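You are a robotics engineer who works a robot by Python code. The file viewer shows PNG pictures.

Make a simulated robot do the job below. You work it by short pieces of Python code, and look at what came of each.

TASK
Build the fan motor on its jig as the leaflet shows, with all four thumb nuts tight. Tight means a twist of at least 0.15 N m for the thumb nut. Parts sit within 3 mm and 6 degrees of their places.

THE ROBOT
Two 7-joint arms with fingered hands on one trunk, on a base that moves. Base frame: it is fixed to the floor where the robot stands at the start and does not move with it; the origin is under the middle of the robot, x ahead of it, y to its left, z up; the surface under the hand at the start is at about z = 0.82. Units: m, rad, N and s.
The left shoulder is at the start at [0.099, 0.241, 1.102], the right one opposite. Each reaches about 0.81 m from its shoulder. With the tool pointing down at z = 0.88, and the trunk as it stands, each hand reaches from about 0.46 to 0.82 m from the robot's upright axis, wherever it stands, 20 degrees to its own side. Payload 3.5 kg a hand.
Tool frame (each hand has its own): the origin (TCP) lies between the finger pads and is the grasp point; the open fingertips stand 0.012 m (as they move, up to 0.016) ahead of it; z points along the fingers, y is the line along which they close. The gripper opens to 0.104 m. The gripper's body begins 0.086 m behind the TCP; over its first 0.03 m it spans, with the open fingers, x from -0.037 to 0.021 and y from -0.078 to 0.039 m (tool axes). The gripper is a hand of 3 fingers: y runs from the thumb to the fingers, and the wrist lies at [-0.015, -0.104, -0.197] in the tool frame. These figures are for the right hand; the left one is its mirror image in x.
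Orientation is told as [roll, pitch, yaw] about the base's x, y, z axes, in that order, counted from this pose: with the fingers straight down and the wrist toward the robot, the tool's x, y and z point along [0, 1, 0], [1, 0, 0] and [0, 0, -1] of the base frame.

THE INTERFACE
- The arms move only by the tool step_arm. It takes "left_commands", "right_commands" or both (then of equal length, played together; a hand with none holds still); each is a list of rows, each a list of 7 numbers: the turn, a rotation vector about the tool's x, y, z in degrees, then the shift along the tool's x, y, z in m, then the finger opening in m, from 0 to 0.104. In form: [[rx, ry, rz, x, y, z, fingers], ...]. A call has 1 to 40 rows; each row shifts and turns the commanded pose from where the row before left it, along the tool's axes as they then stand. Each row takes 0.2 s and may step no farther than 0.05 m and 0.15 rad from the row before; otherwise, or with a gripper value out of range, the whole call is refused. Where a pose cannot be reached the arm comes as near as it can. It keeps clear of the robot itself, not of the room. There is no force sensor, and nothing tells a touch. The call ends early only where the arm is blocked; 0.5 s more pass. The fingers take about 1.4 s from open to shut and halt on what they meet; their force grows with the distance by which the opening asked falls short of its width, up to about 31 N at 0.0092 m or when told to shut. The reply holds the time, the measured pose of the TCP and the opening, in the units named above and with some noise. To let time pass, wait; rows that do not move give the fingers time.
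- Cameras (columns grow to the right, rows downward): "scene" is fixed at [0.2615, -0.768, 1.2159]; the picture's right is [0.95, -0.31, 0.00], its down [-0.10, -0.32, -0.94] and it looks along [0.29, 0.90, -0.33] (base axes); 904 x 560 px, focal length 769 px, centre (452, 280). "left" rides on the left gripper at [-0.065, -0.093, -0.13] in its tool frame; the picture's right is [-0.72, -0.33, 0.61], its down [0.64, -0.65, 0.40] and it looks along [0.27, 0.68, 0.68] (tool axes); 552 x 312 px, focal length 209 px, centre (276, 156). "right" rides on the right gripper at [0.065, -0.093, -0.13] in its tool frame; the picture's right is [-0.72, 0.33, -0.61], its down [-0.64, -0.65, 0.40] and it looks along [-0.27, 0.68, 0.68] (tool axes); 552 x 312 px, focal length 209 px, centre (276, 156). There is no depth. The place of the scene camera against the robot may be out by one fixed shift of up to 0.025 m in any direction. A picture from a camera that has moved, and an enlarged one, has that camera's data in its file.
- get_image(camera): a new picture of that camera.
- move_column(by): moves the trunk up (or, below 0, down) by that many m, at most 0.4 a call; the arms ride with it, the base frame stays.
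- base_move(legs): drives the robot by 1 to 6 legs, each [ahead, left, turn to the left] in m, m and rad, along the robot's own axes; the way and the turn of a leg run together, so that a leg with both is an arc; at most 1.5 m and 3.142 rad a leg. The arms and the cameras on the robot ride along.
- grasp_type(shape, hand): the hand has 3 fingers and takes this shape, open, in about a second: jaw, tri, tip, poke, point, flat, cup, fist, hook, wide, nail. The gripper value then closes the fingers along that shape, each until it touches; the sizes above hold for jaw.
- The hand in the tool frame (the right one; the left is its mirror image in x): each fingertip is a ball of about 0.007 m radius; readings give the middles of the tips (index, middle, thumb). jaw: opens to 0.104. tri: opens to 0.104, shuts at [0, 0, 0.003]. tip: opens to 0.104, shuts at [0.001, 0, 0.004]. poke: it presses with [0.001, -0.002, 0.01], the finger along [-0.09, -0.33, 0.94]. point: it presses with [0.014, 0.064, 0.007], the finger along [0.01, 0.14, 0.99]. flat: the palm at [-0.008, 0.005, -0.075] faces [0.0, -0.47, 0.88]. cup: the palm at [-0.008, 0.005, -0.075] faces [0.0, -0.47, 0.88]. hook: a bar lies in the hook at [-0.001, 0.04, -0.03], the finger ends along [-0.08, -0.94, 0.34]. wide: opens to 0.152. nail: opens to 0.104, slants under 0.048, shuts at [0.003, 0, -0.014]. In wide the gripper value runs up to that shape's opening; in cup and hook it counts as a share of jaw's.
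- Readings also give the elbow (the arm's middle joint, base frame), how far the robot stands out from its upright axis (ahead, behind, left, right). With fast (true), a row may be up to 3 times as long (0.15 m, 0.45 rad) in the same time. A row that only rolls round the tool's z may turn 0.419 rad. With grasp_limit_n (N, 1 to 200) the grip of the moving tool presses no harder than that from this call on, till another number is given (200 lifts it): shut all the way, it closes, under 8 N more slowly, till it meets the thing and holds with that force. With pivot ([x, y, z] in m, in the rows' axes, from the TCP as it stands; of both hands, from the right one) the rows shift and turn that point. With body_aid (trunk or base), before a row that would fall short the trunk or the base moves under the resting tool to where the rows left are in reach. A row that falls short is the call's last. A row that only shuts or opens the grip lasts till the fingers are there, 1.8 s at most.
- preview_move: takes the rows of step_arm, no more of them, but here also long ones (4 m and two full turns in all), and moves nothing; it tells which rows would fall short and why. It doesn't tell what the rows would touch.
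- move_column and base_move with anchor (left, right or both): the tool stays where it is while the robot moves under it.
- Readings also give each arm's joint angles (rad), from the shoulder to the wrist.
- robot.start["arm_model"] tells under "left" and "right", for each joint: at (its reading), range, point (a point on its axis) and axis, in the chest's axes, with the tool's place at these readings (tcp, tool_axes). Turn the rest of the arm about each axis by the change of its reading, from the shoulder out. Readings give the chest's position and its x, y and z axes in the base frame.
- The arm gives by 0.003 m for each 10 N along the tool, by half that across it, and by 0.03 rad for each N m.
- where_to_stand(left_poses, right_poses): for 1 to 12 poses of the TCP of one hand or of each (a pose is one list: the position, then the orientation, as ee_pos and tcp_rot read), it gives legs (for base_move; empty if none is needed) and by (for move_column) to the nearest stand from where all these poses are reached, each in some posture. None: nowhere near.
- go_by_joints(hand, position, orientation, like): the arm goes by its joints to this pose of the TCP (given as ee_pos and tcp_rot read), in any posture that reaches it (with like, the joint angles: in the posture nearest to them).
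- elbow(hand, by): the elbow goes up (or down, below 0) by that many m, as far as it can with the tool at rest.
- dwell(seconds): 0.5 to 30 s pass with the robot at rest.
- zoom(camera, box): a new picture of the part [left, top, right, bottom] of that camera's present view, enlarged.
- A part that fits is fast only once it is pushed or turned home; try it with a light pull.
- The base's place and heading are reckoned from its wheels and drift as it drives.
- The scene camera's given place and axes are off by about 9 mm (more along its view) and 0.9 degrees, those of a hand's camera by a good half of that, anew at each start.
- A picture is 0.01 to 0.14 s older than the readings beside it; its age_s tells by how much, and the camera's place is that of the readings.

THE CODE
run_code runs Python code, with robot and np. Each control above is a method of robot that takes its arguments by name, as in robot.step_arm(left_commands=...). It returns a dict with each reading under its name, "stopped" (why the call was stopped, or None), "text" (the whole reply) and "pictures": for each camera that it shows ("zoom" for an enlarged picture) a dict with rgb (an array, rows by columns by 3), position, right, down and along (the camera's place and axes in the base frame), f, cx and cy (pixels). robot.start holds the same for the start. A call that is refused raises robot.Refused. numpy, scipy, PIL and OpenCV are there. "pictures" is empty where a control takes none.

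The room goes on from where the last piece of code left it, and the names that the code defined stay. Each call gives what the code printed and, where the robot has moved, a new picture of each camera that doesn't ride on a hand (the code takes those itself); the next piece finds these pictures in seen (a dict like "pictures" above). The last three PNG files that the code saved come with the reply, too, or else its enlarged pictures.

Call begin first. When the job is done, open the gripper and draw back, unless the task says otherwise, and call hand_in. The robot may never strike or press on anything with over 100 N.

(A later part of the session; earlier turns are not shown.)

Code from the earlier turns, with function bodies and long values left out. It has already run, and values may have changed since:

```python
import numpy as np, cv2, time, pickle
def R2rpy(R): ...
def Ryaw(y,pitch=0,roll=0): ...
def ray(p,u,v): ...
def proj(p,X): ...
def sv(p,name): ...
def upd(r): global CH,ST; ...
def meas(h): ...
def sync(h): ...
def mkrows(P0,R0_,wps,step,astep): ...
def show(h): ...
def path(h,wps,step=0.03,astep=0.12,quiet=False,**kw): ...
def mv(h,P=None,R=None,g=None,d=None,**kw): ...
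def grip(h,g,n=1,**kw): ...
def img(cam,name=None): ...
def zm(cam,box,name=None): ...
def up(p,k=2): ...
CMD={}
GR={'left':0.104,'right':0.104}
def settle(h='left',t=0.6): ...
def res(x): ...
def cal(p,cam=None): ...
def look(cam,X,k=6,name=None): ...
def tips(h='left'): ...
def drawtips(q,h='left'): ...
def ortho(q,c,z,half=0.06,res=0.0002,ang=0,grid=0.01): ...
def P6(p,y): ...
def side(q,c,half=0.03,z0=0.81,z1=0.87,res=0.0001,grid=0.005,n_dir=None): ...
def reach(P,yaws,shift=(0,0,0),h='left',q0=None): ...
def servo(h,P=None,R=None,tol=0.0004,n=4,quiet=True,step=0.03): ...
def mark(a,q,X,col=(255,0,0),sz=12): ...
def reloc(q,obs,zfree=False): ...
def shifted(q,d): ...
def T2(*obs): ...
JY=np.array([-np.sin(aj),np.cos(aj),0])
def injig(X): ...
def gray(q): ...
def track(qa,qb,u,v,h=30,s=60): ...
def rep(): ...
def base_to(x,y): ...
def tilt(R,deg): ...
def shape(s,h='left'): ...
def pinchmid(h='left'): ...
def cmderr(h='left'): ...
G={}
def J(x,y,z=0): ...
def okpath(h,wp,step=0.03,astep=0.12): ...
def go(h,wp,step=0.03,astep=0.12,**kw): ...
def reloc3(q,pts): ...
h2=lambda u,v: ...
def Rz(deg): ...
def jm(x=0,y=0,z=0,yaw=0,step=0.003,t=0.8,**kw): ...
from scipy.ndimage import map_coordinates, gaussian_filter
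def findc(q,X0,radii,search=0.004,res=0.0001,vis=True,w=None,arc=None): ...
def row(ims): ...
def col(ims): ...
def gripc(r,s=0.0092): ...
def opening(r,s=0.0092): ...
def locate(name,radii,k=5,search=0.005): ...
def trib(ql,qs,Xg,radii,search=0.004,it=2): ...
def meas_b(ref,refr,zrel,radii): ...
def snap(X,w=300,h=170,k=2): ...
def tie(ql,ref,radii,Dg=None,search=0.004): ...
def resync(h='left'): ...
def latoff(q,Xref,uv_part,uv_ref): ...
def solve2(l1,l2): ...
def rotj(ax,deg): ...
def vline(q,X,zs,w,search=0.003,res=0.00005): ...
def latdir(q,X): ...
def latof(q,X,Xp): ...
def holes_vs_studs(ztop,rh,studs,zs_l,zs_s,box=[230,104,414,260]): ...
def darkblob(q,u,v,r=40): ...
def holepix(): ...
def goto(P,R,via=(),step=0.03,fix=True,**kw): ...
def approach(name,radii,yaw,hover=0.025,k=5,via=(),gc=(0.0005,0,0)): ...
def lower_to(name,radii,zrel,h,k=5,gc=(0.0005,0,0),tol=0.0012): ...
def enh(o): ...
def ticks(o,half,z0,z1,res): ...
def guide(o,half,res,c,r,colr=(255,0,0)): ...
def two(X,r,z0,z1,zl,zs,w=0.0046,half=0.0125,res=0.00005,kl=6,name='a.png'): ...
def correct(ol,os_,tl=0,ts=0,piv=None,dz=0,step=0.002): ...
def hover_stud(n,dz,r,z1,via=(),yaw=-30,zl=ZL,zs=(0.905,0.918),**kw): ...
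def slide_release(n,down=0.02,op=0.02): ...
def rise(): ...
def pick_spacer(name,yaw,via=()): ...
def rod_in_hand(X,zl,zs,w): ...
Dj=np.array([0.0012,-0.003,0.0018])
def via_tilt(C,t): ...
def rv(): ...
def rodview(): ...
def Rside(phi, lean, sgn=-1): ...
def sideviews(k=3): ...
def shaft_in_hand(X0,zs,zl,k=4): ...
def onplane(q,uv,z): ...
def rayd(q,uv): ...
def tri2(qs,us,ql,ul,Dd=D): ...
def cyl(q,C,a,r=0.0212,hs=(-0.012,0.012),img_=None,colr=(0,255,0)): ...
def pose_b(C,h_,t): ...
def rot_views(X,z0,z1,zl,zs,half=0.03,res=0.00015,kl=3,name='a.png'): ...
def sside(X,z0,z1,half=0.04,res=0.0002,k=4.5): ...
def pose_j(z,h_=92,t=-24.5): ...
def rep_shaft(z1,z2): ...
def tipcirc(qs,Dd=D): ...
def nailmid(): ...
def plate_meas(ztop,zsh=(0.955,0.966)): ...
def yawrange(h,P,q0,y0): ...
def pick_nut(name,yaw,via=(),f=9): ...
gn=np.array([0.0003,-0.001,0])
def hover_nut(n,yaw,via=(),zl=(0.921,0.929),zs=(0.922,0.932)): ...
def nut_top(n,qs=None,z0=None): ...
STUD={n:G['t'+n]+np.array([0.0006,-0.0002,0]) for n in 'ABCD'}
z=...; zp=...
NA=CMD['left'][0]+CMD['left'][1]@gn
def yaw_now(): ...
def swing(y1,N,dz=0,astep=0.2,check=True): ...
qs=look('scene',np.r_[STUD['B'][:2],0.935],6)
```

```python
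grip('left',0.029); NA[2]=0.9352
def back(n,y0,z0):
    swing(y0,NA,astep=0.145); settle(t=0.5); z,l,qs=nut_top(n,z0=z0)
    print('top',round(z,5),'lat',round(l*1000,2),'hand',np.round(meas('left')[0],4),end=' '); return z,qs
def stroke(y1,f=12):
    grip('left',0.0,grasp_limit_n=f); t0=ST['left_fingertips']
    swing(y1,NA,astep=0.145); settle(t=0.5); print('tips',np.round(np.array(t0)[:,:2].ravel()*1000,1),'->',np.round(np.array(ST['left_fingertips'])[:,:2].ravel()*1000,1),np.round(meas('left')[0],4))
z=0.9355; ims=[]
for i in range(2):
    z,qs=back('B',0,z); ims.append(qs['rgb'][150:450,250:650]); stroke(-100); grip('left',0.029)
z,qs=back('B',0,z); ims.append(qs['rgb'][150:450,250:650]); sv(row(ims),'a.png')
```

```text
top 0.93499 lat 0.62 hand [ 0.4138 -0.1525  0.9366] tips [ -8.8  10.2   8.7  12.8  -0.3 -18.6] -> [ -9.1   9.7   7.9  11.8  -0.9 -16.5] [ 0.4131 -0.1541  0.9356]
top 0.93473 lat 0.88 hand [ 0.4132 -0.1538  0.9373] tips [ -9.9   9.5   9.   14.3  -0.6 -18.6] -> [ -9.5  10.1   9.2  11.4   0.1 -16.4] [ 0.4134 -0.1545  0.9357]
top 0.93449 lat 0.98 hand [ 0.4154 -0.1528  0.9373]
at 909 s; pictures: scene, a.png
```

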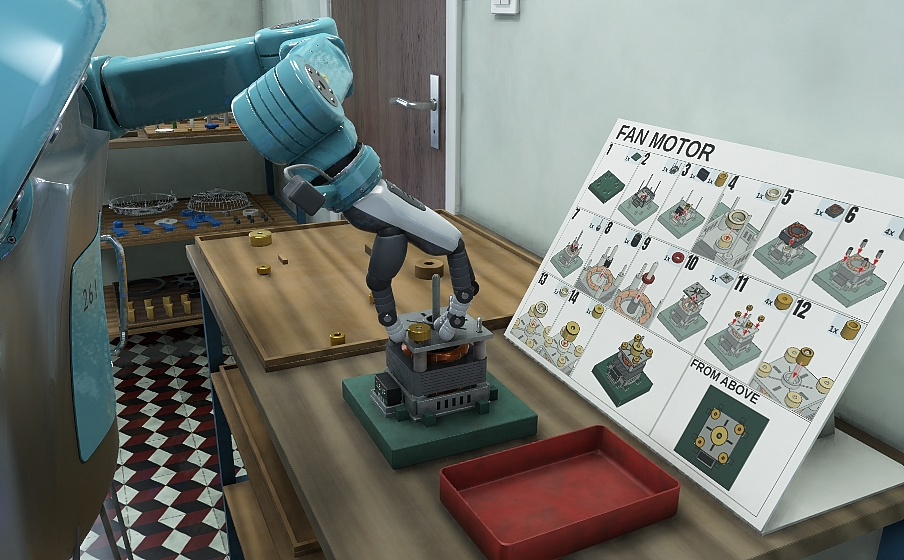

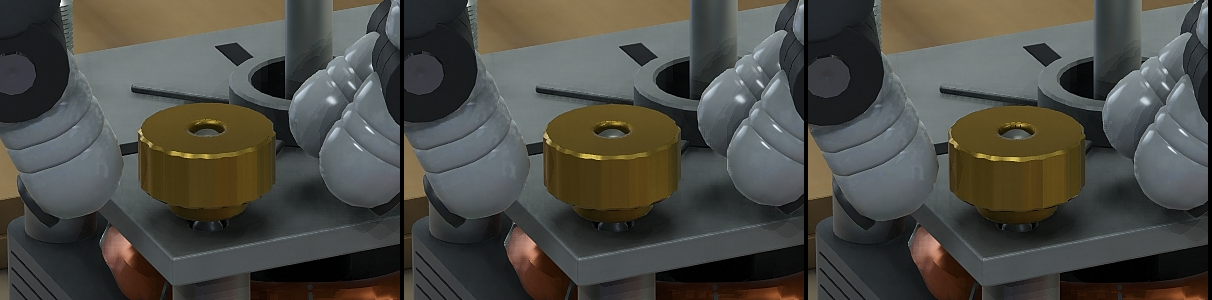

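```python
def circ():
    t=np.array(ST['left_fingertips'])[:,:2]; A=2*(t[1:]-t[0]); b=(t[1:]**2).sum(1)-(t[0]**2).sum(); return np.r_[np.linalg.solve(A,b),0]
NC={}   # per stud: yaw0,yaw1,N0,N1
def swing2(n,y1,astep=0.145,check=True):
    a0,a1,N0,N1=NC[n]; y0=yaw_now()
    if y0-a0>90: y0-=360
    k=max(1,int(np.ceil(abs(np.radians(y1-y0))/astep))); wps=[]
    for i in range(1,k+1):
        y=y0+(y1-y0)*i/k; R=Ryaw(y); s=np.clip((y-a0)/(a1-a0),0,1); wps.append((N0+(N1-N0)*s-R@gn,R,GR['left']))
    if check:
        t=robot.preview_move(left_commands=mkrows(*CMD['left'],wps,0.03,0.149)[0])['text']
        if 'every row' not in t: raise RuntimeError(t)
    return path('left',wps,step=0.03,astep=0.149,quiet=True)
def jigref(): return gray(zm('scene',[335,375,485,468])).astype(np.float32)
def jigshift(ref):
    g=jigref(); out=[]
    for (u,v) in ((60,90),(350,470)):
        t=ref[v-40:v+60,u-40:u+60]; s=g[v-50:v+70,u-50:u+70]; r=cv2.matchTemplate(s,t,cv2.TM_CCOEFF_NORMED); j,i=np.unravel_index(r.argmax(),r.shape); out.append((int(i-10),int(j-10)))
    return out
def cycle(n,z,f=12,learn=True,meas_top=True):
    """open hand at yaw0: close, turn to yaw1, open, come back"""
    a0,a1,N0,N1=NC[n]
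    grip('left',0.0,grasp_limit_n=f); c0=circ()-gn; e0=CMD['left'][1]@c0; t0=np.array(ST['left_fingertips'])
    swing2(n,a1); settle(t=0.5); c1=circ()-gn; e1=CMD['left'][1]@c1; t1=np.array(ST['left_fingertips']); ye=R2rpy(meas('left')[1])[2] if False else None
    txt='c0 %s c1 %s dx %s z %.4f'%(np.round(c0[:2]*1000,1),np.round(c1[:2]*1000,1),np.round((t1-t0)[:,0]*1000,1),meas('left')[0][2])
    if learn: N0[:2]+=0.5*e0[:2]; N1[:2]+=0.5*e1[:2]
    grip('left',0.029); swing2(n,a0); settle(t=0.5); qs=None
    if meas_top:
        z,l,qs=nut_top(n,z0=z); txt+=' top %.5f lat %.2f'%(z,l*1000)
    print(txt,'jig',jigshift(JR)); return z,qs
JR=jigref(); sv(JR.astype(np.uint8)[...,None].repeat(3,2),'b.png')
NC['B']=[0,-100,NA+[-0.0005,0.0015,-0.0005],NA.copy()]
mv('left',NC['B'][2]-Ryaw(0)@gn,Ryaw(0),quiet=True)
ims=[]
for i in range(6):
    z,qs=cycle('B',z); ims.append(qs['rgb'][200:420,330:580])
sv(row(ims),'a.png')
```

```text
c0 [-1.1 -0.3] c1 [-0.9 -0.7] dx [ 1.1 -1.3  0.5] z 0.9366 top 0.93423 lat 0.88 jig [(0, 0), (0, 0)]
c0 [0.4 2. ] c1 [-1.7  0.2] dx [ 1.2 -2.5 -1.2] z 0.9353 top 0.93407 lat 0.93 jig [(0, 0), (0, 0)]
c0 [ 0.4 -1.5] c1 [-1.6 -1.8] dx [-0.1 -1.5  0. ] z 0.9348 top 0.93373 lat -0.21 jig [(0, 0), (0, 0)]
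c0 [ 0.  -0.5] c1 [ 0.  -0.4] dx [0.  0.  0.7] z 0.9359 top 0.93360 lat 0.08 jig [(0, 0), (0, 0)]
c0 [-0.3 -2.1] c1 [-0.3 -1.6] dx [ 0.  -0.6  0.4] z 0.9366 top 0.93359 lat -0.10 jig [(0, 0), (0, 0)]
c0 [ 0.8 -0.4] c1 [-0.6  0.1] dx [ 0.  -1.7  0.5] z 0.9358 top 0.93354 lat -0.07 jig [(0, 0), (0, 0)]
at 968 s; pictures: scene, b.png, a.png
```

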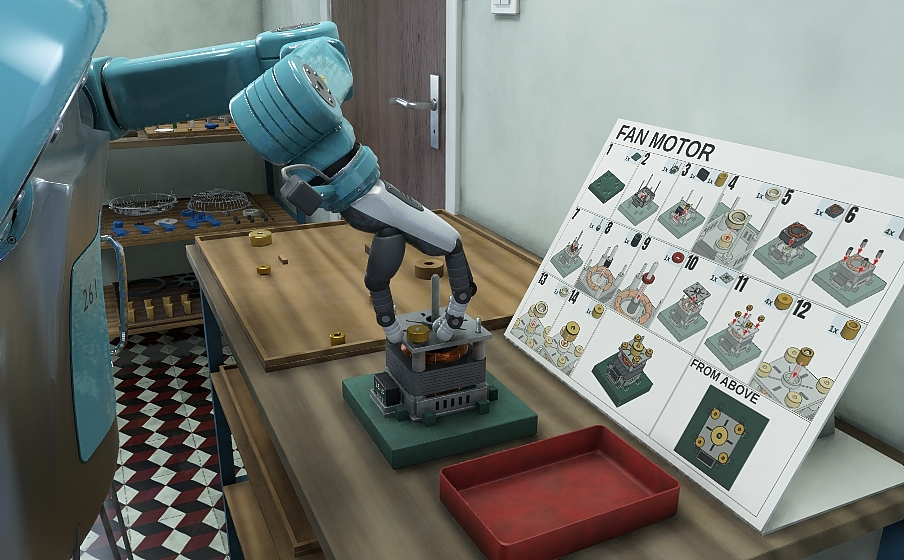

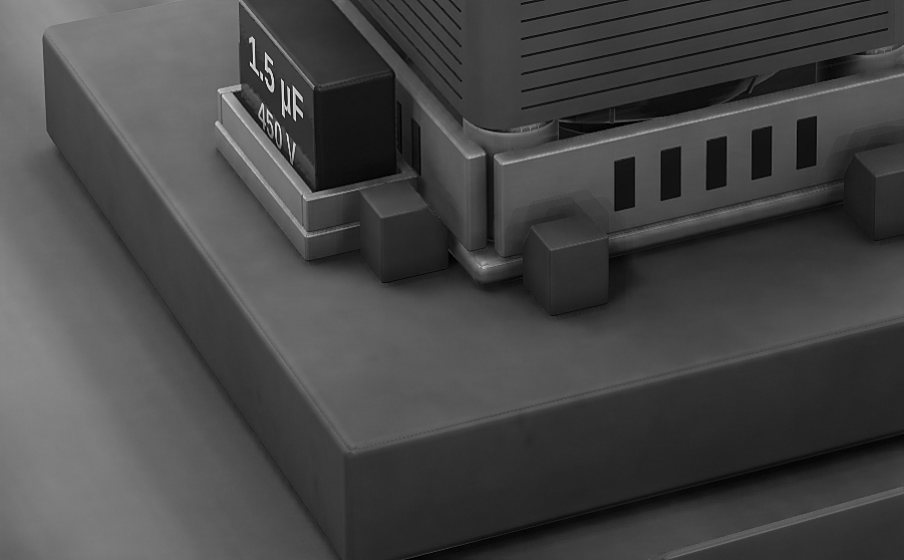

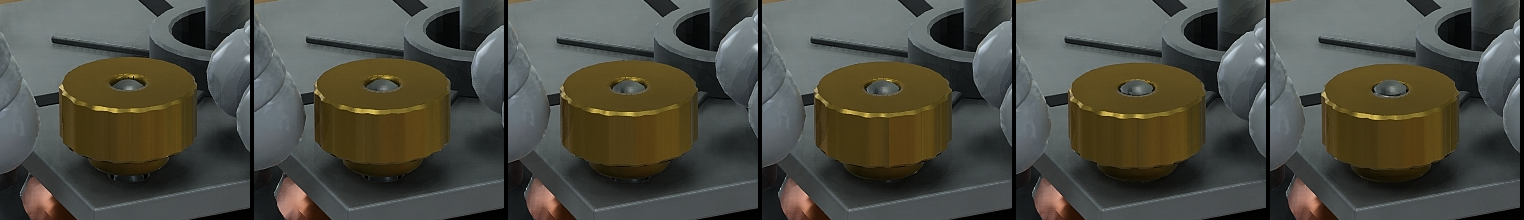

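```python
def nutview(n,res=0.00005):
    T=STUD[n]; qs=look('scene',np.r_[T[:2],0.93],6)
    return ticks(enh(side(qs,T,0.015,0.91,0.942,res,None)),0.015,0.91,0.942,res),qs
def nut_top(n,qs=None,z0=None):
    T=STUD[n]; qs=qs or look('scene',np.r_[T[:2],0.935],6)
    X,a=findc(qs,np.r_[T[:2],z0],[0.0097],0.005)
    o,r=ray(qs,*proj(qs,X)); t=np.linalg.norm(T[:2]-o[:2])/np.linalg.norm(r[:2])
    return o[2]+t*r[2],latof(qs,T,X),qs
v0,_=nutview('B'); print(nut_top('B',z0=0.933)[:2])
z,qs=cycle('B',0.933); v1,_=nutview('B'); z,qs=cycle('B',0.933); v2,_=nutview('B'); sv(row([v0,v1,v2]),'a.png')
```

```text
(np.float64(0.9334588209113113), np.float64(-0.0006862975625511867))
c0 [-0.3 -0.6] c1 [ 0.8 -0.1] dx [-0.1  0.   0.2] z 0.9363 top 0.93328 lat -0.68 jig [(0, 0), (0, 0)]
c0 [0.2 0.9] c1 [0.7 0.7] dx [-0.2  0.   0. ] z 0.9365 top 0.93312 lat 0.65 jig [(0, 0), (0, 0)]
at 988 s; pictures: scene, a.png
```

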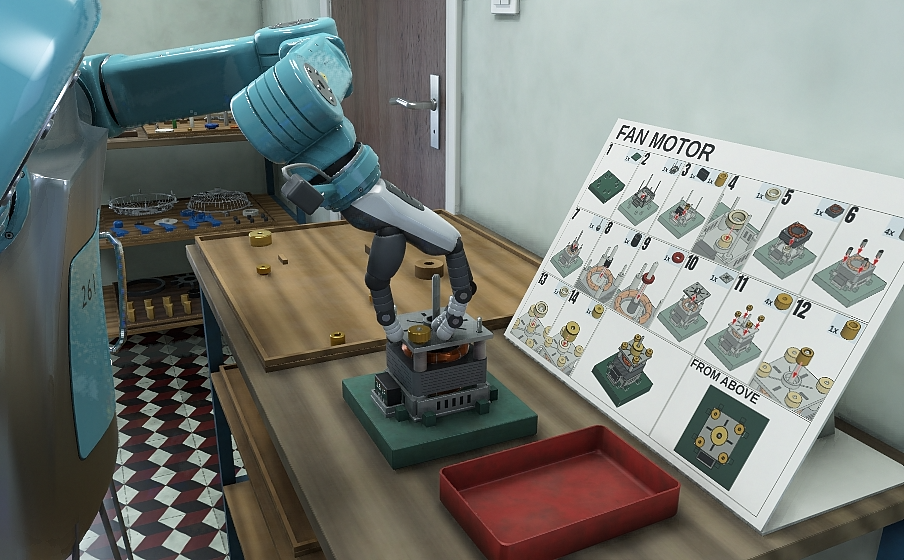

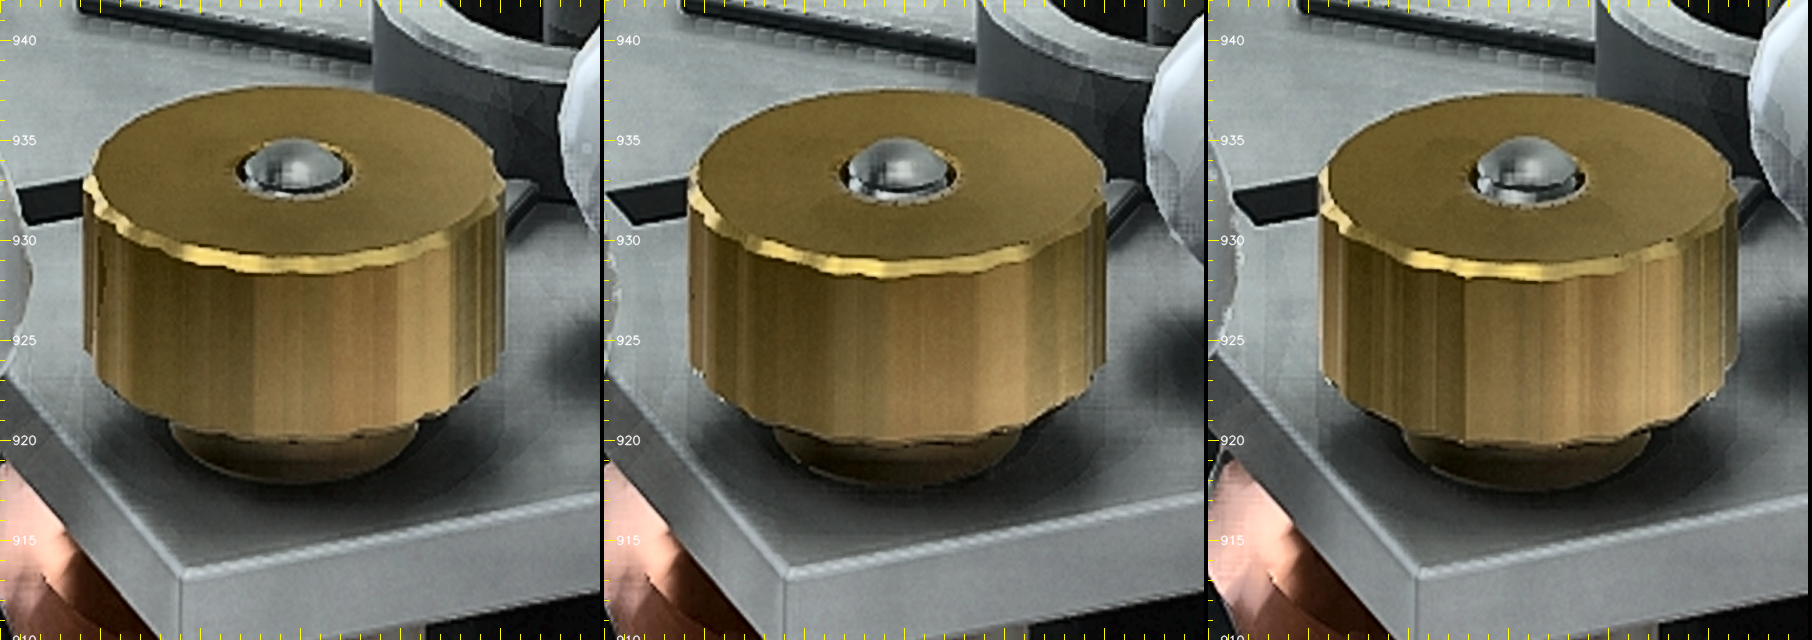

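```python
def nutpic(): return zm('left',[240,120,332,172])['rgb'][40:260,170:420]
def cycle2(n,z,f=12,parts=4,learn=False,meas_top=True):
    a0,a1,N0,N1=NC[n]; grip('left',0.0,grasp_limit_n=f); settle(t=0.5); ims=[nutpic()]; T=[np.array(ST['left_fingertips'])]
    for k in range(1,parts+1):
        swing2(n,a0+(a1-a0)*k/parts); settle(t=0.5); ims.append(nutpic()); T.append(np.array(ST['left_fingertips']))
    print('tips x',[tuple(np.round(t[:,0]*1000,1).tolist()) for t in T],end=' ')
    grip('left',0.029); swing2(n,a0); settle(t=0.5)
    if meas_top: z,l,qs=nut_top(n,z0=z); print('top %.5f lat %.2f'%(z,l*1000),end=' ')
    print('jig',jigshift(JR)); return z,row(ims)
R_=[]
for i in range(4):
    z,im=cycle2('B',z); R_.append(im)
sv(col(R_),'a.png')
```

```text
tips x [(-8.1, 9.7, -0.7), (-8.1, 9.7, -0.7), (-8.9, 9.7, 1.6), (-8.4, 9.7, 0.4), (-9.4, 9.7, 0.4)] top 0.93286 lat 0.47 jig [(0, 0), (0, 0)]
tips x [(-9.4, 7.7, 0.3), (-8.2, 9.7, -0.8), (-8.8, 9.7, 0.1), (-10.1, 9.7, 0.1), (-8.4, 9.4, 0.1)] top 0.93263 lat 0.34 jig [(0, 0), (0, 0)]
tips x [(-8.4, 8.7, 0.1), (-8.6, 9.0, -0.2), (-8.4, 9.6, 1.6), (-8.4, 9.5, 1.6), (-8.4, 9.5, 0.1)] top 0.93241 lat 0.44 jig [(0, 0), (0, 0)]
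tips x [(-9.4, 8.8, -0.9), (-9.4, 8.8, -1.3), (-9.4, 8.8, 0.0), (-9.1, 8.8, -1.1), (-9.0, 8.8, -0.6)] top 0.93229 lat 0.58 jig [(0, 0), (0, 0)]
at 1043 s; pictures: scene, a.png
```

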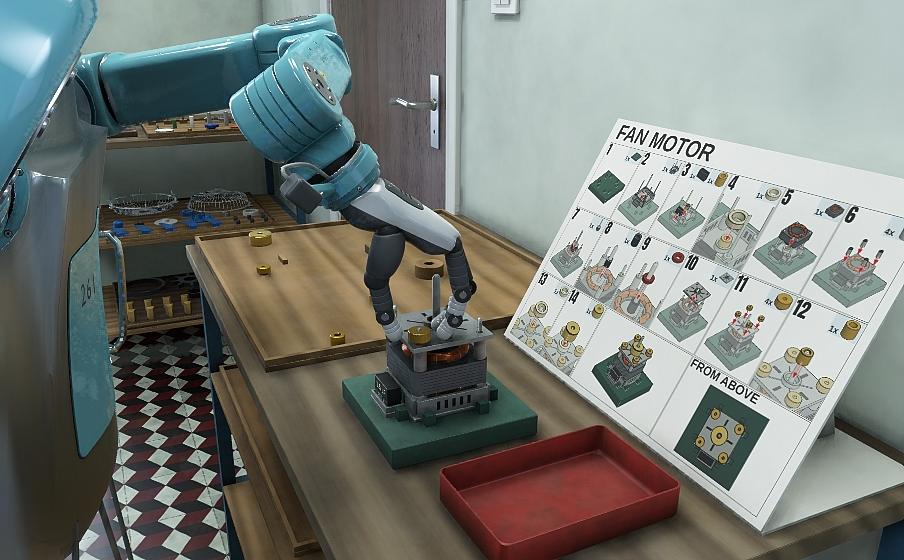

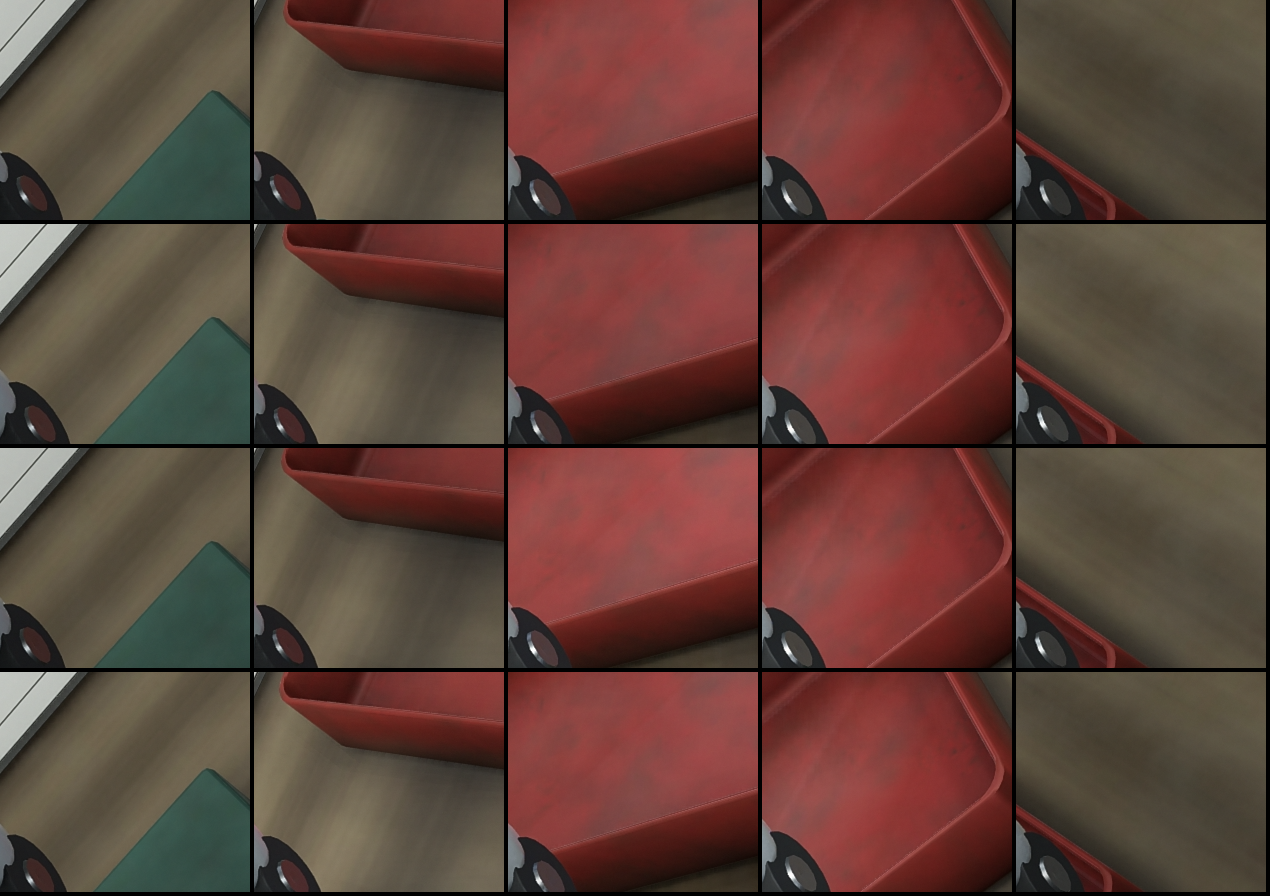

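```python
P,R=meas('left'); uv=proj(cal(img('left'),'left'),P+R@np.array([0,-0.001,0.004])); print(uv)
NB=[uv[0]-46,uv[1]-26,uv[0]+46,uv[1]+26]
def nutpic(): return zm('left',NB)['rgb'][36:276,140:420]
R_=[]
for i in range(2):
    z,im=cycle2('B',z); R_.append(im)
sv(col(R_),'a.png')
```

```text
[277.0095 197.1817]
tips x [(-8.3, 7.8, 1.1), (-8.3, 8.8, -1.6), (-8.3, 9.4, 0.5), (-9.5, 9.6, 0.5), (-9.5, 9.0, -0.1)] top 0.93214 lat 0.61 jig [(0, 0), (0, 0)]
tips x [(-8.8, 9.4, 0.0), (-7.8, 9.0, -2.0), (-8.3, 9.0, -0.3), (-8.8, 9.0, 1.2), (-9.3, 8.8, 4.6)] top 0.93212 lat 0.63 jig [(0, 0), (0, 0)]
at 1070 s; pictures: scene, a.png
```

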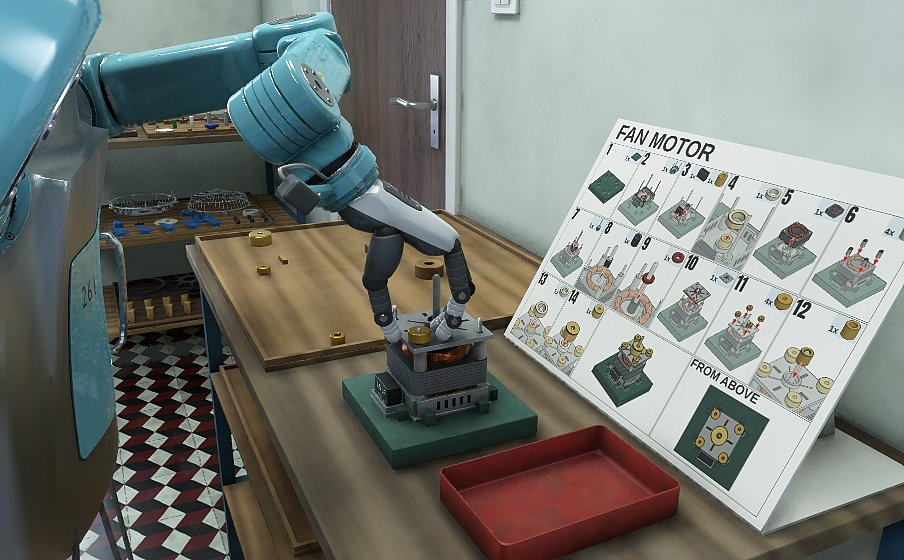

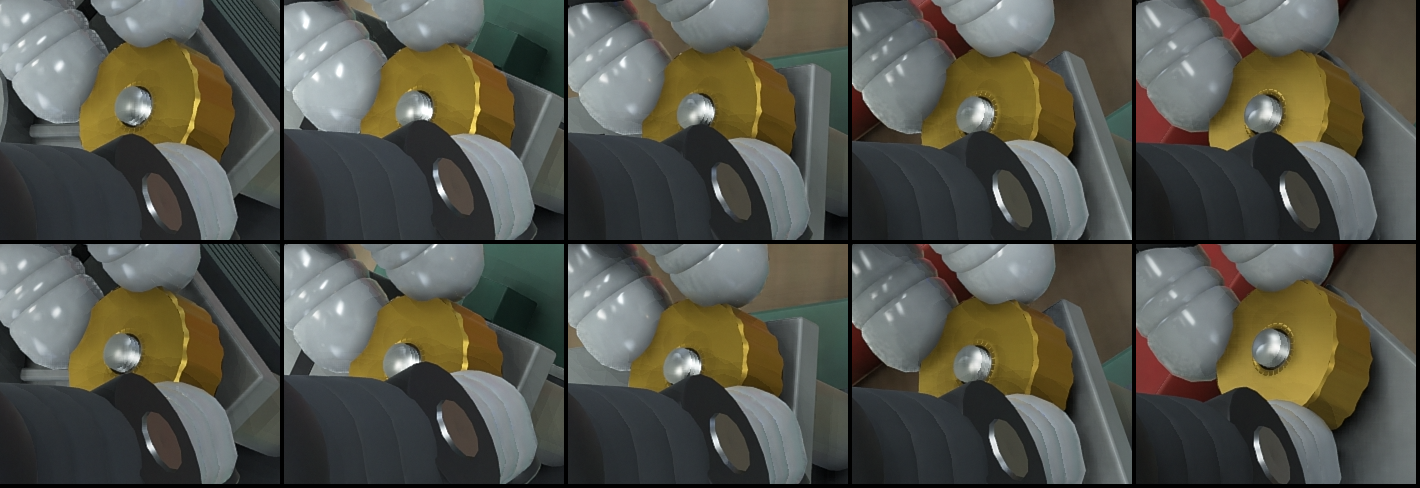

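```python
def nut_ortho(n,ztop=0.9321,half=0.014,res=0.00005):
    ql=cal(zm('left',NB),'left') if False else look('left',STUD[n]*[1,1,0]+[0,0,ztop]+Dj,6)
    X0=np.r_[STUD[n][:2],ztop]+Dj
    X,a=findc(ql,X0,[0.0098],0.003)
    return ql,X,ortho(ql,X[:2],X[2],half,res,0,None)
ql,X,o=nut_ortho('B'); print((X-STUD['B']-Dj)*1000)
pol=cv2.warpPolar(o,(280,1440),(280,280),280,cv2.WARP_POLAR_LINEAR)[:,170:260].transpose(1,0,2)
sv(o,'a.png'); sv(cv2.resize(pol,(1440,360),interpolation=cv2.INTER_CUBIC),'b.png')
```

```text
[ 1.3    -2.     -2.0149]
at 1070 s; pictures: a.png, b.png
```

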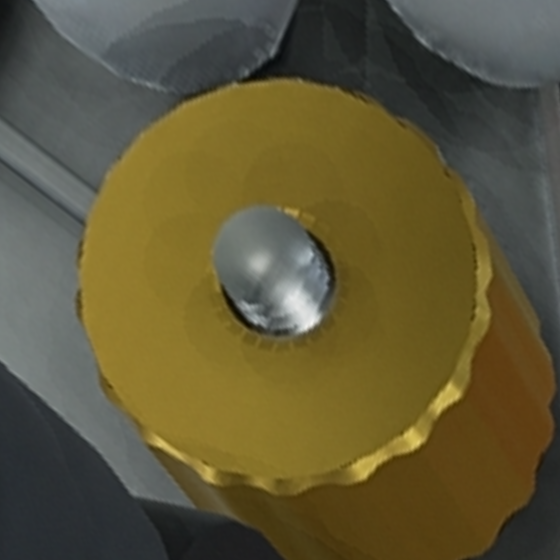

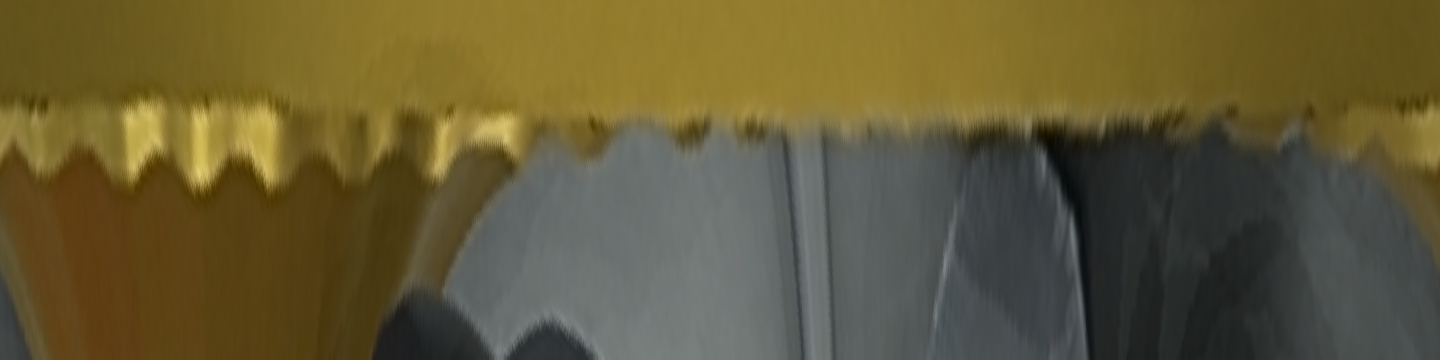

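```python
def nut_phase(n,ztop=0.9321,arc=(-12,62)):
    ql=look('left',np.r_[STUD[n][:2],ztop]+Dj,6); X0=np.r_[STUD[n][:2],ztop]+Dj
    X,a=findc(ql,X0,[0.0098],0.0035)
    d=ql['position'][:2]-X[:2]; az=np.degrees(np.arctan2(d[1],d[0]))
    th=np.radians(az+np.arange(arc[0],arc[1],0.5)); rr=np.arange(0.0092,0.0114,0.00002)
    Pts=np.zeros((len(rr),len(th),3)); Pts[...,0]=X[0]+np.outer(rr,np.cos(th)); Pts[...,1]=X[1]+np.outer(rr,np.sin(th)); Pts[...,2]=X[2]
    uv=proj(ql,Pts).astype(np.float32)-0.5; im=cv2.remap(np.asarray(ql['rgb']).astype(np.uint8),uv[...,0],uv[...,1],cv2.INTER_CUBIC)
    g=gaussian_filter(np.log(im[...,1].astype(float)+10),(3,1.5)); gr=-np.gradient(g,axis=0); w=np.maximum(gr-0.5*gr.max(0),0); re=(w*rr[:,None]).sum(0)/w.sum(0)
    t=th-th.mean(); A=np.c_[np.cos(18*th),np.sin(18*th),np.ones_like(t),t,t*t]; c=np.linalg.lstsq(A,re,rcond=None)[0]
    ph=np.degrees(np.arctan2(c[1],c[0]))/18; q=np.hypot(c[0],c[1])/(np.std(re-A@c)+1e-9)
    return ph%20,q,im
def tighten(n,f,deg=64,inc=8,start=None):
    a0,a1,N0,N1=NC[n]; p0,q,im=nut_phase(n); tot=0; ims=[im]; print('open: phase %.1f q %.1f'%(p0,q))
    grip('left',0.0,grasp_limit_n=f); settle(t=0.5); y=yaw_now() if start is None else start
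    for k in range(int(deg/inc)+1):
        if k: swing2(n,y-inc*k,check=False); settle(t=0.5)
        p,q,im=nut_phase(n); d=(p0-p+6)%20-6; tot+=d; p0=p; ims.append(im); R=meas('left')[1]
        print('hand %5.1f (read %.1f) nut +%.1f = %.1f q %.1f'%(inc*k,y-np.degrees(np.arctan2(R[1,1],R[0,1])),d,tot,q),np.round(np.array(ST['left_fingertips']).ravel()*1000,1),ST['stopped'] or '')
    pic=nutpic(); grip('left',0.029); settle(t=0.5); p,q,im=nut_phase(n); d=(p0-p+10)%20-10; tot+=d; ims.append(im); print('released: nut %.1f q %.1f'%(tot,q),'jig',jigshift(JR))
    swing2(n,a0); settle(t=0.5); sv(row(ims),'b.png'); return tot,pic
t,pic=tighten('B',25,56); sv(up(dict(rgb=pic),2),'a.png')
```

```text
open: phase 19.2 q 2.5
hand   0.0 (read 0.2) nut +1.4 = 1.4 q 0.8 [ -8.8  12.9   4.3   7.8  14.4   3.5  -0.2 -14.    2.4] 
hand   8.0 (read 8.5) nut +-0.0 = 1.3 q 0.9 [ -9.   12.3   3.3   9.3  12.5   4.   -1.5 -14.    1.3] 
hand  16.0 (read 16.3) nut +3.5 = 4.8 q 0.3 [ -9.4  12.1   3.3   9.1  12.1   4.4  -2.4 -13.3   2.8] 
hand  24.0 (read 23.9) nut +7.5 = 12.3 q 0.6 [ -9.4  12.1   3.3   9.1  12.1   4.4  -2.4 -13.3   2.8] 
hand  32.0 (read 32.1) nut +8.8 = 21.1 q 0.6 [ -9.4  12.1   3.3   9.1  12.1   4.4  -0.4 -13.1   2.8] 
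hand  40.0 (read 40.0) nut +9.8 = 30.9 q 2.2 [ -9.9  11.1   3.3   9.1  12.1   4.4  -0.4 -13.1   2.8] 
hand  48.0 (read 48.1) nut +9.4 = 40.3 q 0.6 [ -9.9  11.1   3.3   9.1  12.1   4.4  -0.4 -13.1   2.8] 
hand  56.0 (read 56.0) nut +6.1 = 46.4 q 0.5 [ -9.9  11.1   3.3   9.1  12.1   4.4  -0.4 -13.1   2.8] 
released: nut 43.2 q 2.2 jig [(0, 0), (0, 0)]
at 1084 s; pictures: scene, b.png, a.png
```

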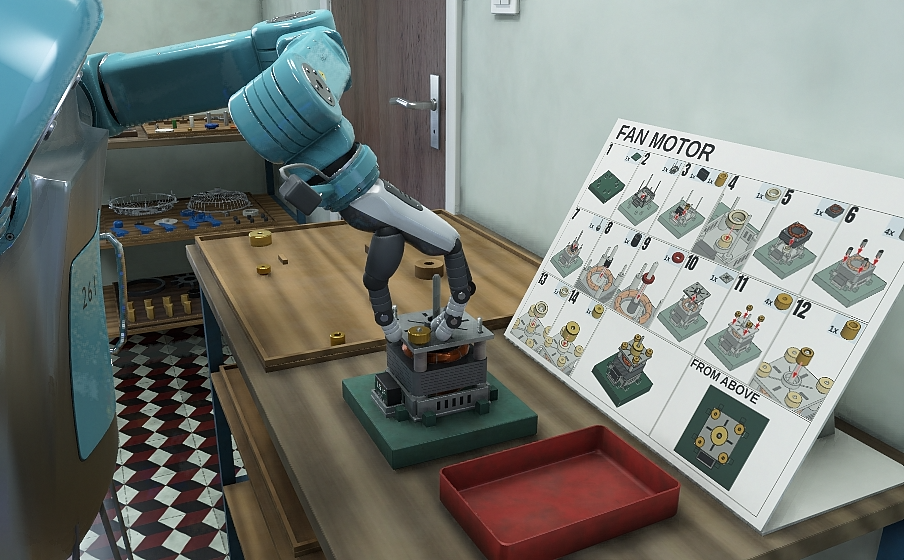

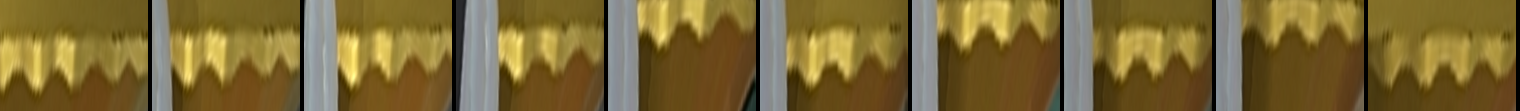

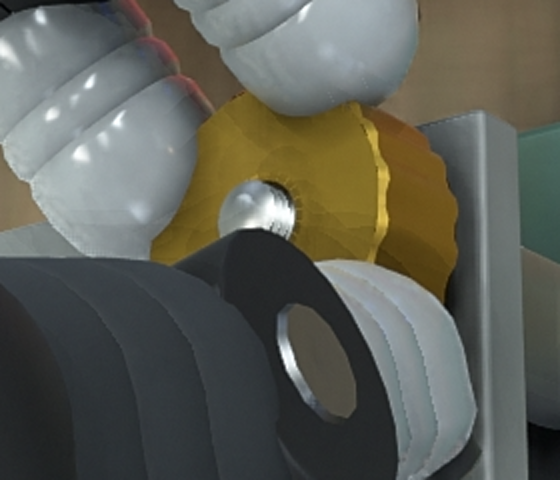

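```python
def nut_phase(n,zb=0.9228,arc=(8,66)):
    ql=look('left',np.r_[STUD[n][:2],0.929]+Dj,6); X=np.r_[STUD[n][:2],zb]+Dj+NOFF.get(n,0)
    d=ql['position'][:2]-X[:2]; az=np.degrees(np.arctan2(d[1],d[0]))
    def polar(X,th,rr):
        Pts=np.zeros((len(rr),len(th),3)); Pts[...,0]=X[0]+np.outer(rr,np.cos(th)); Pts[...,1]=X[1]+np.outer(rr,np.sin(th)); Pts[...,2]=X[2]
        uv=proj(ql,Pts).astype(np.float32)-0.5; return cv2.remap(np.asarray(ql['rgb']).astype(np.uint8),uv[...,0],uv[...,1],cv2.INTER_CUBIC)
    # centre from the stud's dome-free top face: sideways from the yellow outline, radial from the edge radius
    th=np.radians(az+np.arange(arc[0],arc[1],0.5)); rr=np.arange(0.006,0.015,0.00005)
    for it in range(3):
        im=polar(X,th,rr).astype(float); yel=gaussian_filter((im[...,0]-im[...,2])/(im[...,0]+im[...,2]+8),1)
        m=np.clip((yel-0.25)/0.2,0,1); m=np.minimum.accumulate(np.maximum(m,(rr<0.007)[:,None]),0); re=rr[0]+m.sum(0)*0.00005
        A=np.c_[np.cos(18*th),np.sin(18*th),np.cos(th),np.sin(th)]; w=np.ones(len(th))
        for j in range(5):
            c=np.linalg.lstsq(A*w[:,None],(re-0.0103)*w,rcond=None)[0]; r_=re-0.0103-A@c; w=1/np.sqrt(1+(r_/0.00012)**2)
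        X=X+np.r_[np.clip(c[2:4],-0.002,0.002),0]
    ph=np.degrees(np.arctan2(c[1],c[0]))/18; q=np.hypot(c[0],c[1])/(np.median(np.abs(r_))*1.5+1e-9)
    return ph%20,q,polar(X,np.radians(az+np.arange(-10,80,0.5)),np.arange(0.008,0.013,0.00005))
NOFF={'B':np.array([0.001,-0.001,0])}
t,pic=tighten('B',25,56); sv(up(dict(rgb=pic),2),'a.png')
```

```text
open: phase 14.6 q 2.9
hand   0.0 (read 0.2) nut +0.3 = 0.3 q 2.9 [ -8.9  11.8   4.2   9.1  13.4   4.4  -1.  -14.    2.2] 
hand   8.0 (read 8.3) nut +13.0 = 13.3 q 2.6 [ -7.4  12.3   4.1  10.6  11.9   2.9  -1.7 -12.7   2.4] 
hand  16.0 (read 16.5) nut +10.6 = 23.9 q 0.7 [ -9.5   7.3   3.6  11.   13.1   4.   -0.7 -12.7   2.2] 
hand  24.0 (read 24.3) nut +-4.0 = 19.9 q 3.6 [-8.3  4.9  3.1 11.  11.5  3.7 -0.9 -8.2  1.5] 
hand  32.0 (read 32.2) nut +4.0 = 24.0 q 0.6 [-7.6  5.7  3.3 11.6 11.6  3.9 -2.6 -8.   0.7] 
hand  40.0 (read 40.4) nut +8.6 = 32.6 q 0.6 [-7.2  6.   2.5 10.5  9.3  4.  -4.4 -9.4  0.7] 
hand  48.0 (read 48.5) nut +8.3 = 40.9 q 0.6 [-7.2  6.   2.5 10.5  9.3  4.  -5.  -9.2  1.3] 
hand  56.0 (read 56.0) nut +7.6 = 48.4 q 0.6 [-7.2  6.   2.5 11.   9.2  2.5 -8.2 -9.1  1.5] 
released: nut 40.1 q 2.6 jig [(0, 0), (0, 0)]
at 1098 s; pictures: scene, b.png, a.png
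```

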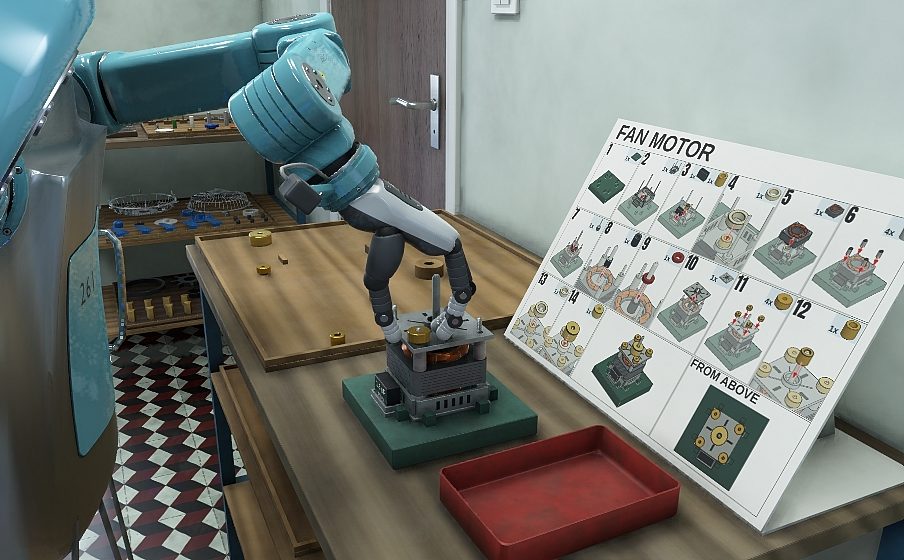

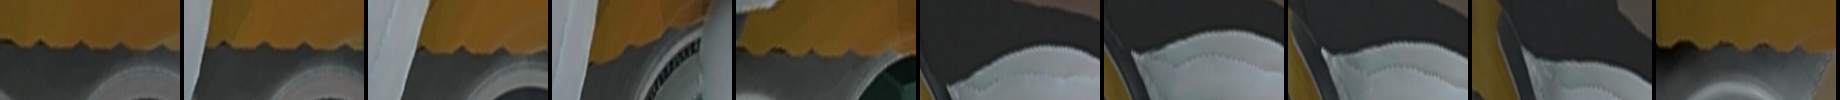

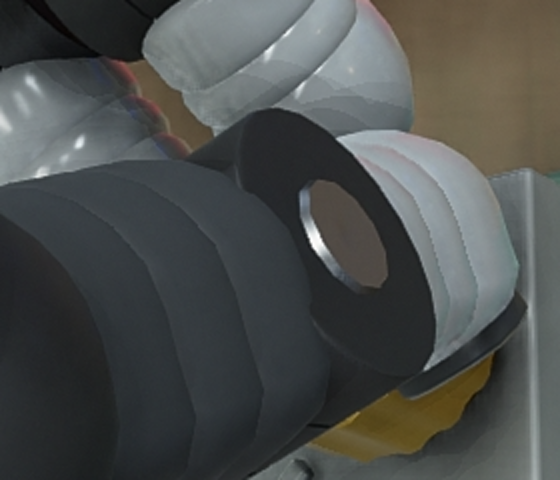

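```python
def strip(n,ztop=0.9321):
    """top chamfer and lower edge of the knurl, unrolled in world angle about the stud"""
    ql=look('left',np.r_[STUD[n][:2],0.929]+Dj,6); return ql['rgb'][46:266,150:400]
def tighten2(n,f,deg=48,inc=8,dz=0):
    a0,a1,N0,N1=NC[n]; p0,q,im=nut_phase(n); ims=[strip(n)]; y=yaw_now(); sc=[]
    grip('left',0.0,grasp_limit_n=f); settle(t=0.5)
    for k in range(int(deg/inc)+1):
        if k: swing2(n,y-inc*k,check=False); settle(t=0.5)
        P,R=meas('left'); t=np.array(ST['left_fingertips']); ims.append(strip(n)); sc.append(nutview(n,0.0001)[0][:,25:275])
        print('hand %4.1f (read %.2f) z %.4f'%(inc*k,(y-np.degrees(np.arctan2(R[1,1],R[0,1]))+180)%360-180,P[2]),np.round(t.ravel()*1000,1),ST['stopped'] or '')
        if np.linalg.norm(t[2,:2]-t[:2,:2].mean(0))<0.021: print('slipped off'); break
    grip('left',0.029); settle(t=0.5); swing2(n,y); settle(t=0.5); p,q2,im=nut_phase(n)
    print('phase before %.1f after %.1f -> turned %.1f mod 20 (q %.1f %.1f)'%(p0,p,(p0-p+3)%20-3,q,q2),'jig',jigshift(JR))
    sv(row(ims[1:]),'a.png'); sv(row(sc),'b.png')
NC['B'][2][2]-=0.003; NC['B'][3][2]-=0.0025
mv('left',NC['B'][2]-Ryaw(0)@gn,Ryaw(0),step=0.002); settle()
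tighten2('B',200,48)
```

```text
l p [ 0.4104 -0.1543  0.9335] rpy [ 0.1  0.1 -0.4] w 0.0296 err mm [-2.  -1.5  1.8] deg [ 0.06  0.06 -0.4 ] t 1098.2
hand  0.0 (read 0.57) z 0.9319 [-7.4  2.2  3.3  9.1 15.   3.  -2.2 -8.1  1.7] 
slipped off
phase before 9.4 after 2.0 -> turned 7.4 mod 20 (q 4.0 0.6) jig [(0, 0), (0, 0)]
at 1103 s; pictures: scene, a.png, b.png
```

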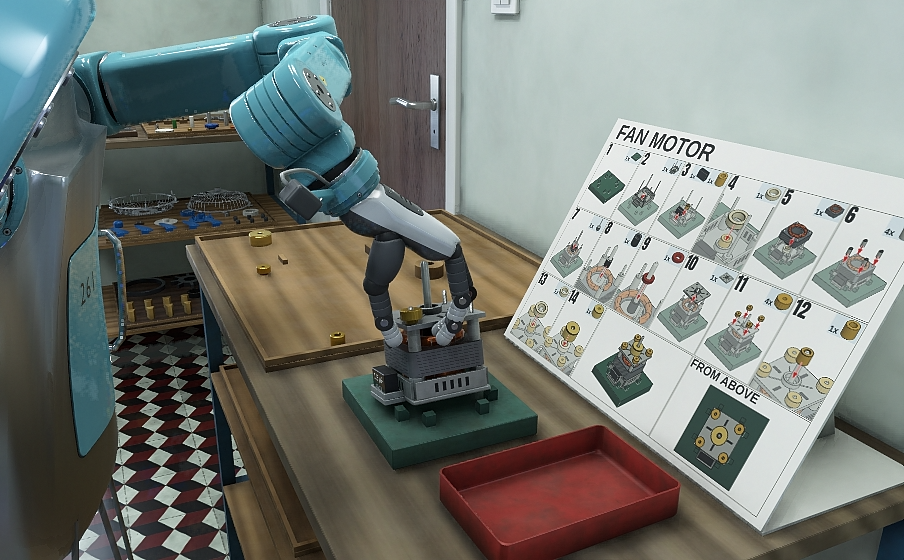

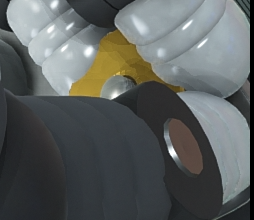

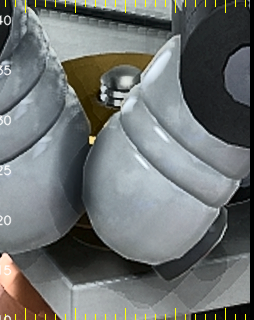

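```python
show('left'); print(ST['left_fingertips'],tips()-Dj, CMD['left'][0], GR)
sv(zm('scene',[330,245,530,455]),'a.png'); sv(zm('scene',[360,280,500,380]),'b.png'); sv(up(zm('left',[180,120,400,280]),2),'c.png')
```

```text
l p [ 0.4107 -0.1565  0.9324] rpy [ 0.1  0.3 -0.5] w 0.0299 err mm [-1.7 -3.7  0.7] deg [ 0.12  0.29 -0.46] t 1102.9
[[-0.009, 0.0213, 0.0038], [0.0086, 0.0223, 0.0028], [0.0002, -0.023, 0.0026]] [[ 0.4307 -0.1627  0.9267]
 [ 0.4319 -0.1451  0.9277]
 [ 0.3865 -0.1531  0.9281]] [ 0.4124 -0.1528  0.9317] {'left': 0.029, 'right': 0.104}
at 1107 s; pictures: a.png, b.png, c.png
```

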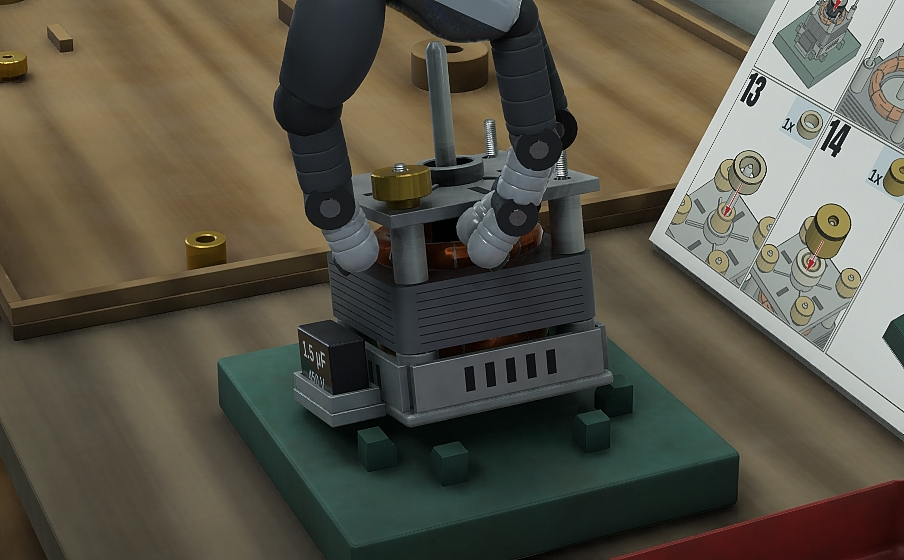

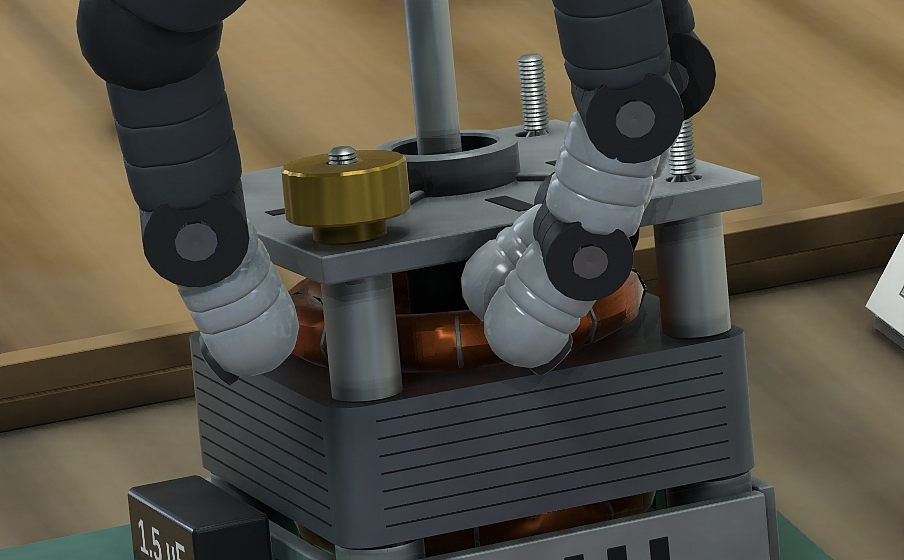

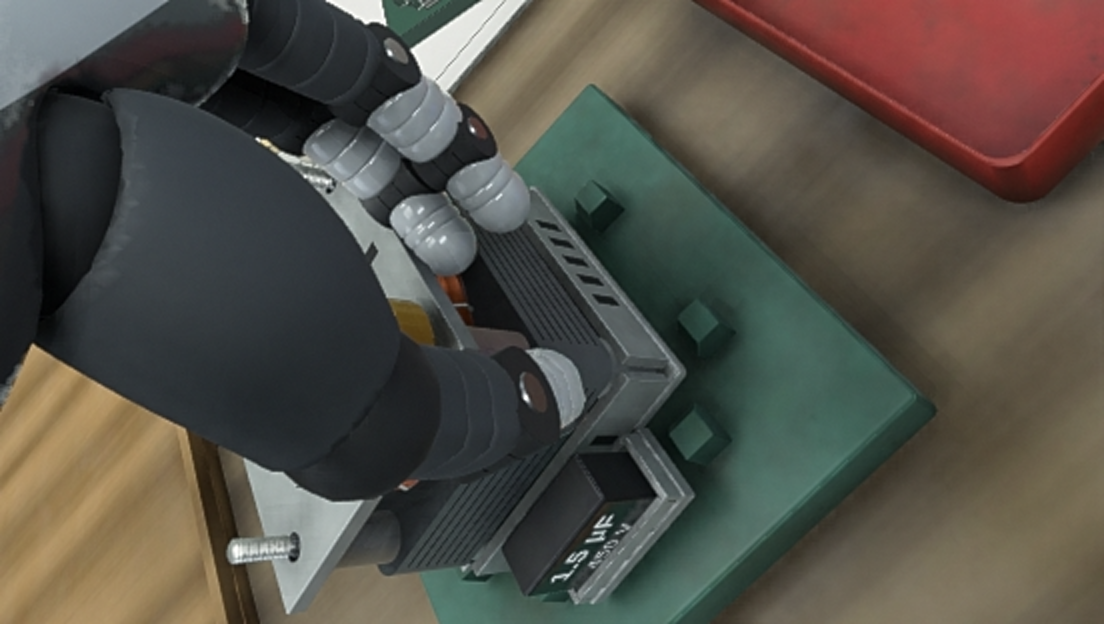

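```python
def jigpic(): return zm('scene',[340,290,520,440])['rgb'][:,150:760]
ims=[jigpic()]
for i in range(2):
    mv('left',d=-JY*0.0035+[0,0,-0.003],step=0.001); settle(t=0.5); ims.append(jigpic()); print(ST['left_fingertips'])
sv(row(ims),'a.png'); sv(up(zm('left',[180,120,400,280]),2),'c.png')
```

```text
l p [ 0.413  -0.1584  0.9296] rpy [ 0.1  0.3 -0.5] w 0.0298 err mm [ 0.2 -2.2  0.9] deg [ 0.12  0.29 -0.46] t 1112.5
[[-0.009, 0.0213, 0.0038], [0.0086, 0.0223, 0.0028], [0.0002, -0.023, 0.0026]]
l p [ 0.4132 -0.1623  0.9273] rpy [ 0.1  0.2 -0.6] w 0.0298 err mm [-0.1 -2.6  1.6] deg [ 0.12  0.17 -0.57] t 1114.2
[[-0.009, 0.0213, 0.0038], [0.0086, 0.0223, 0.0028], [0.0002, -0.023, 0.0026]]
at 1115 s; pictures: scene, a.png, c.png
```

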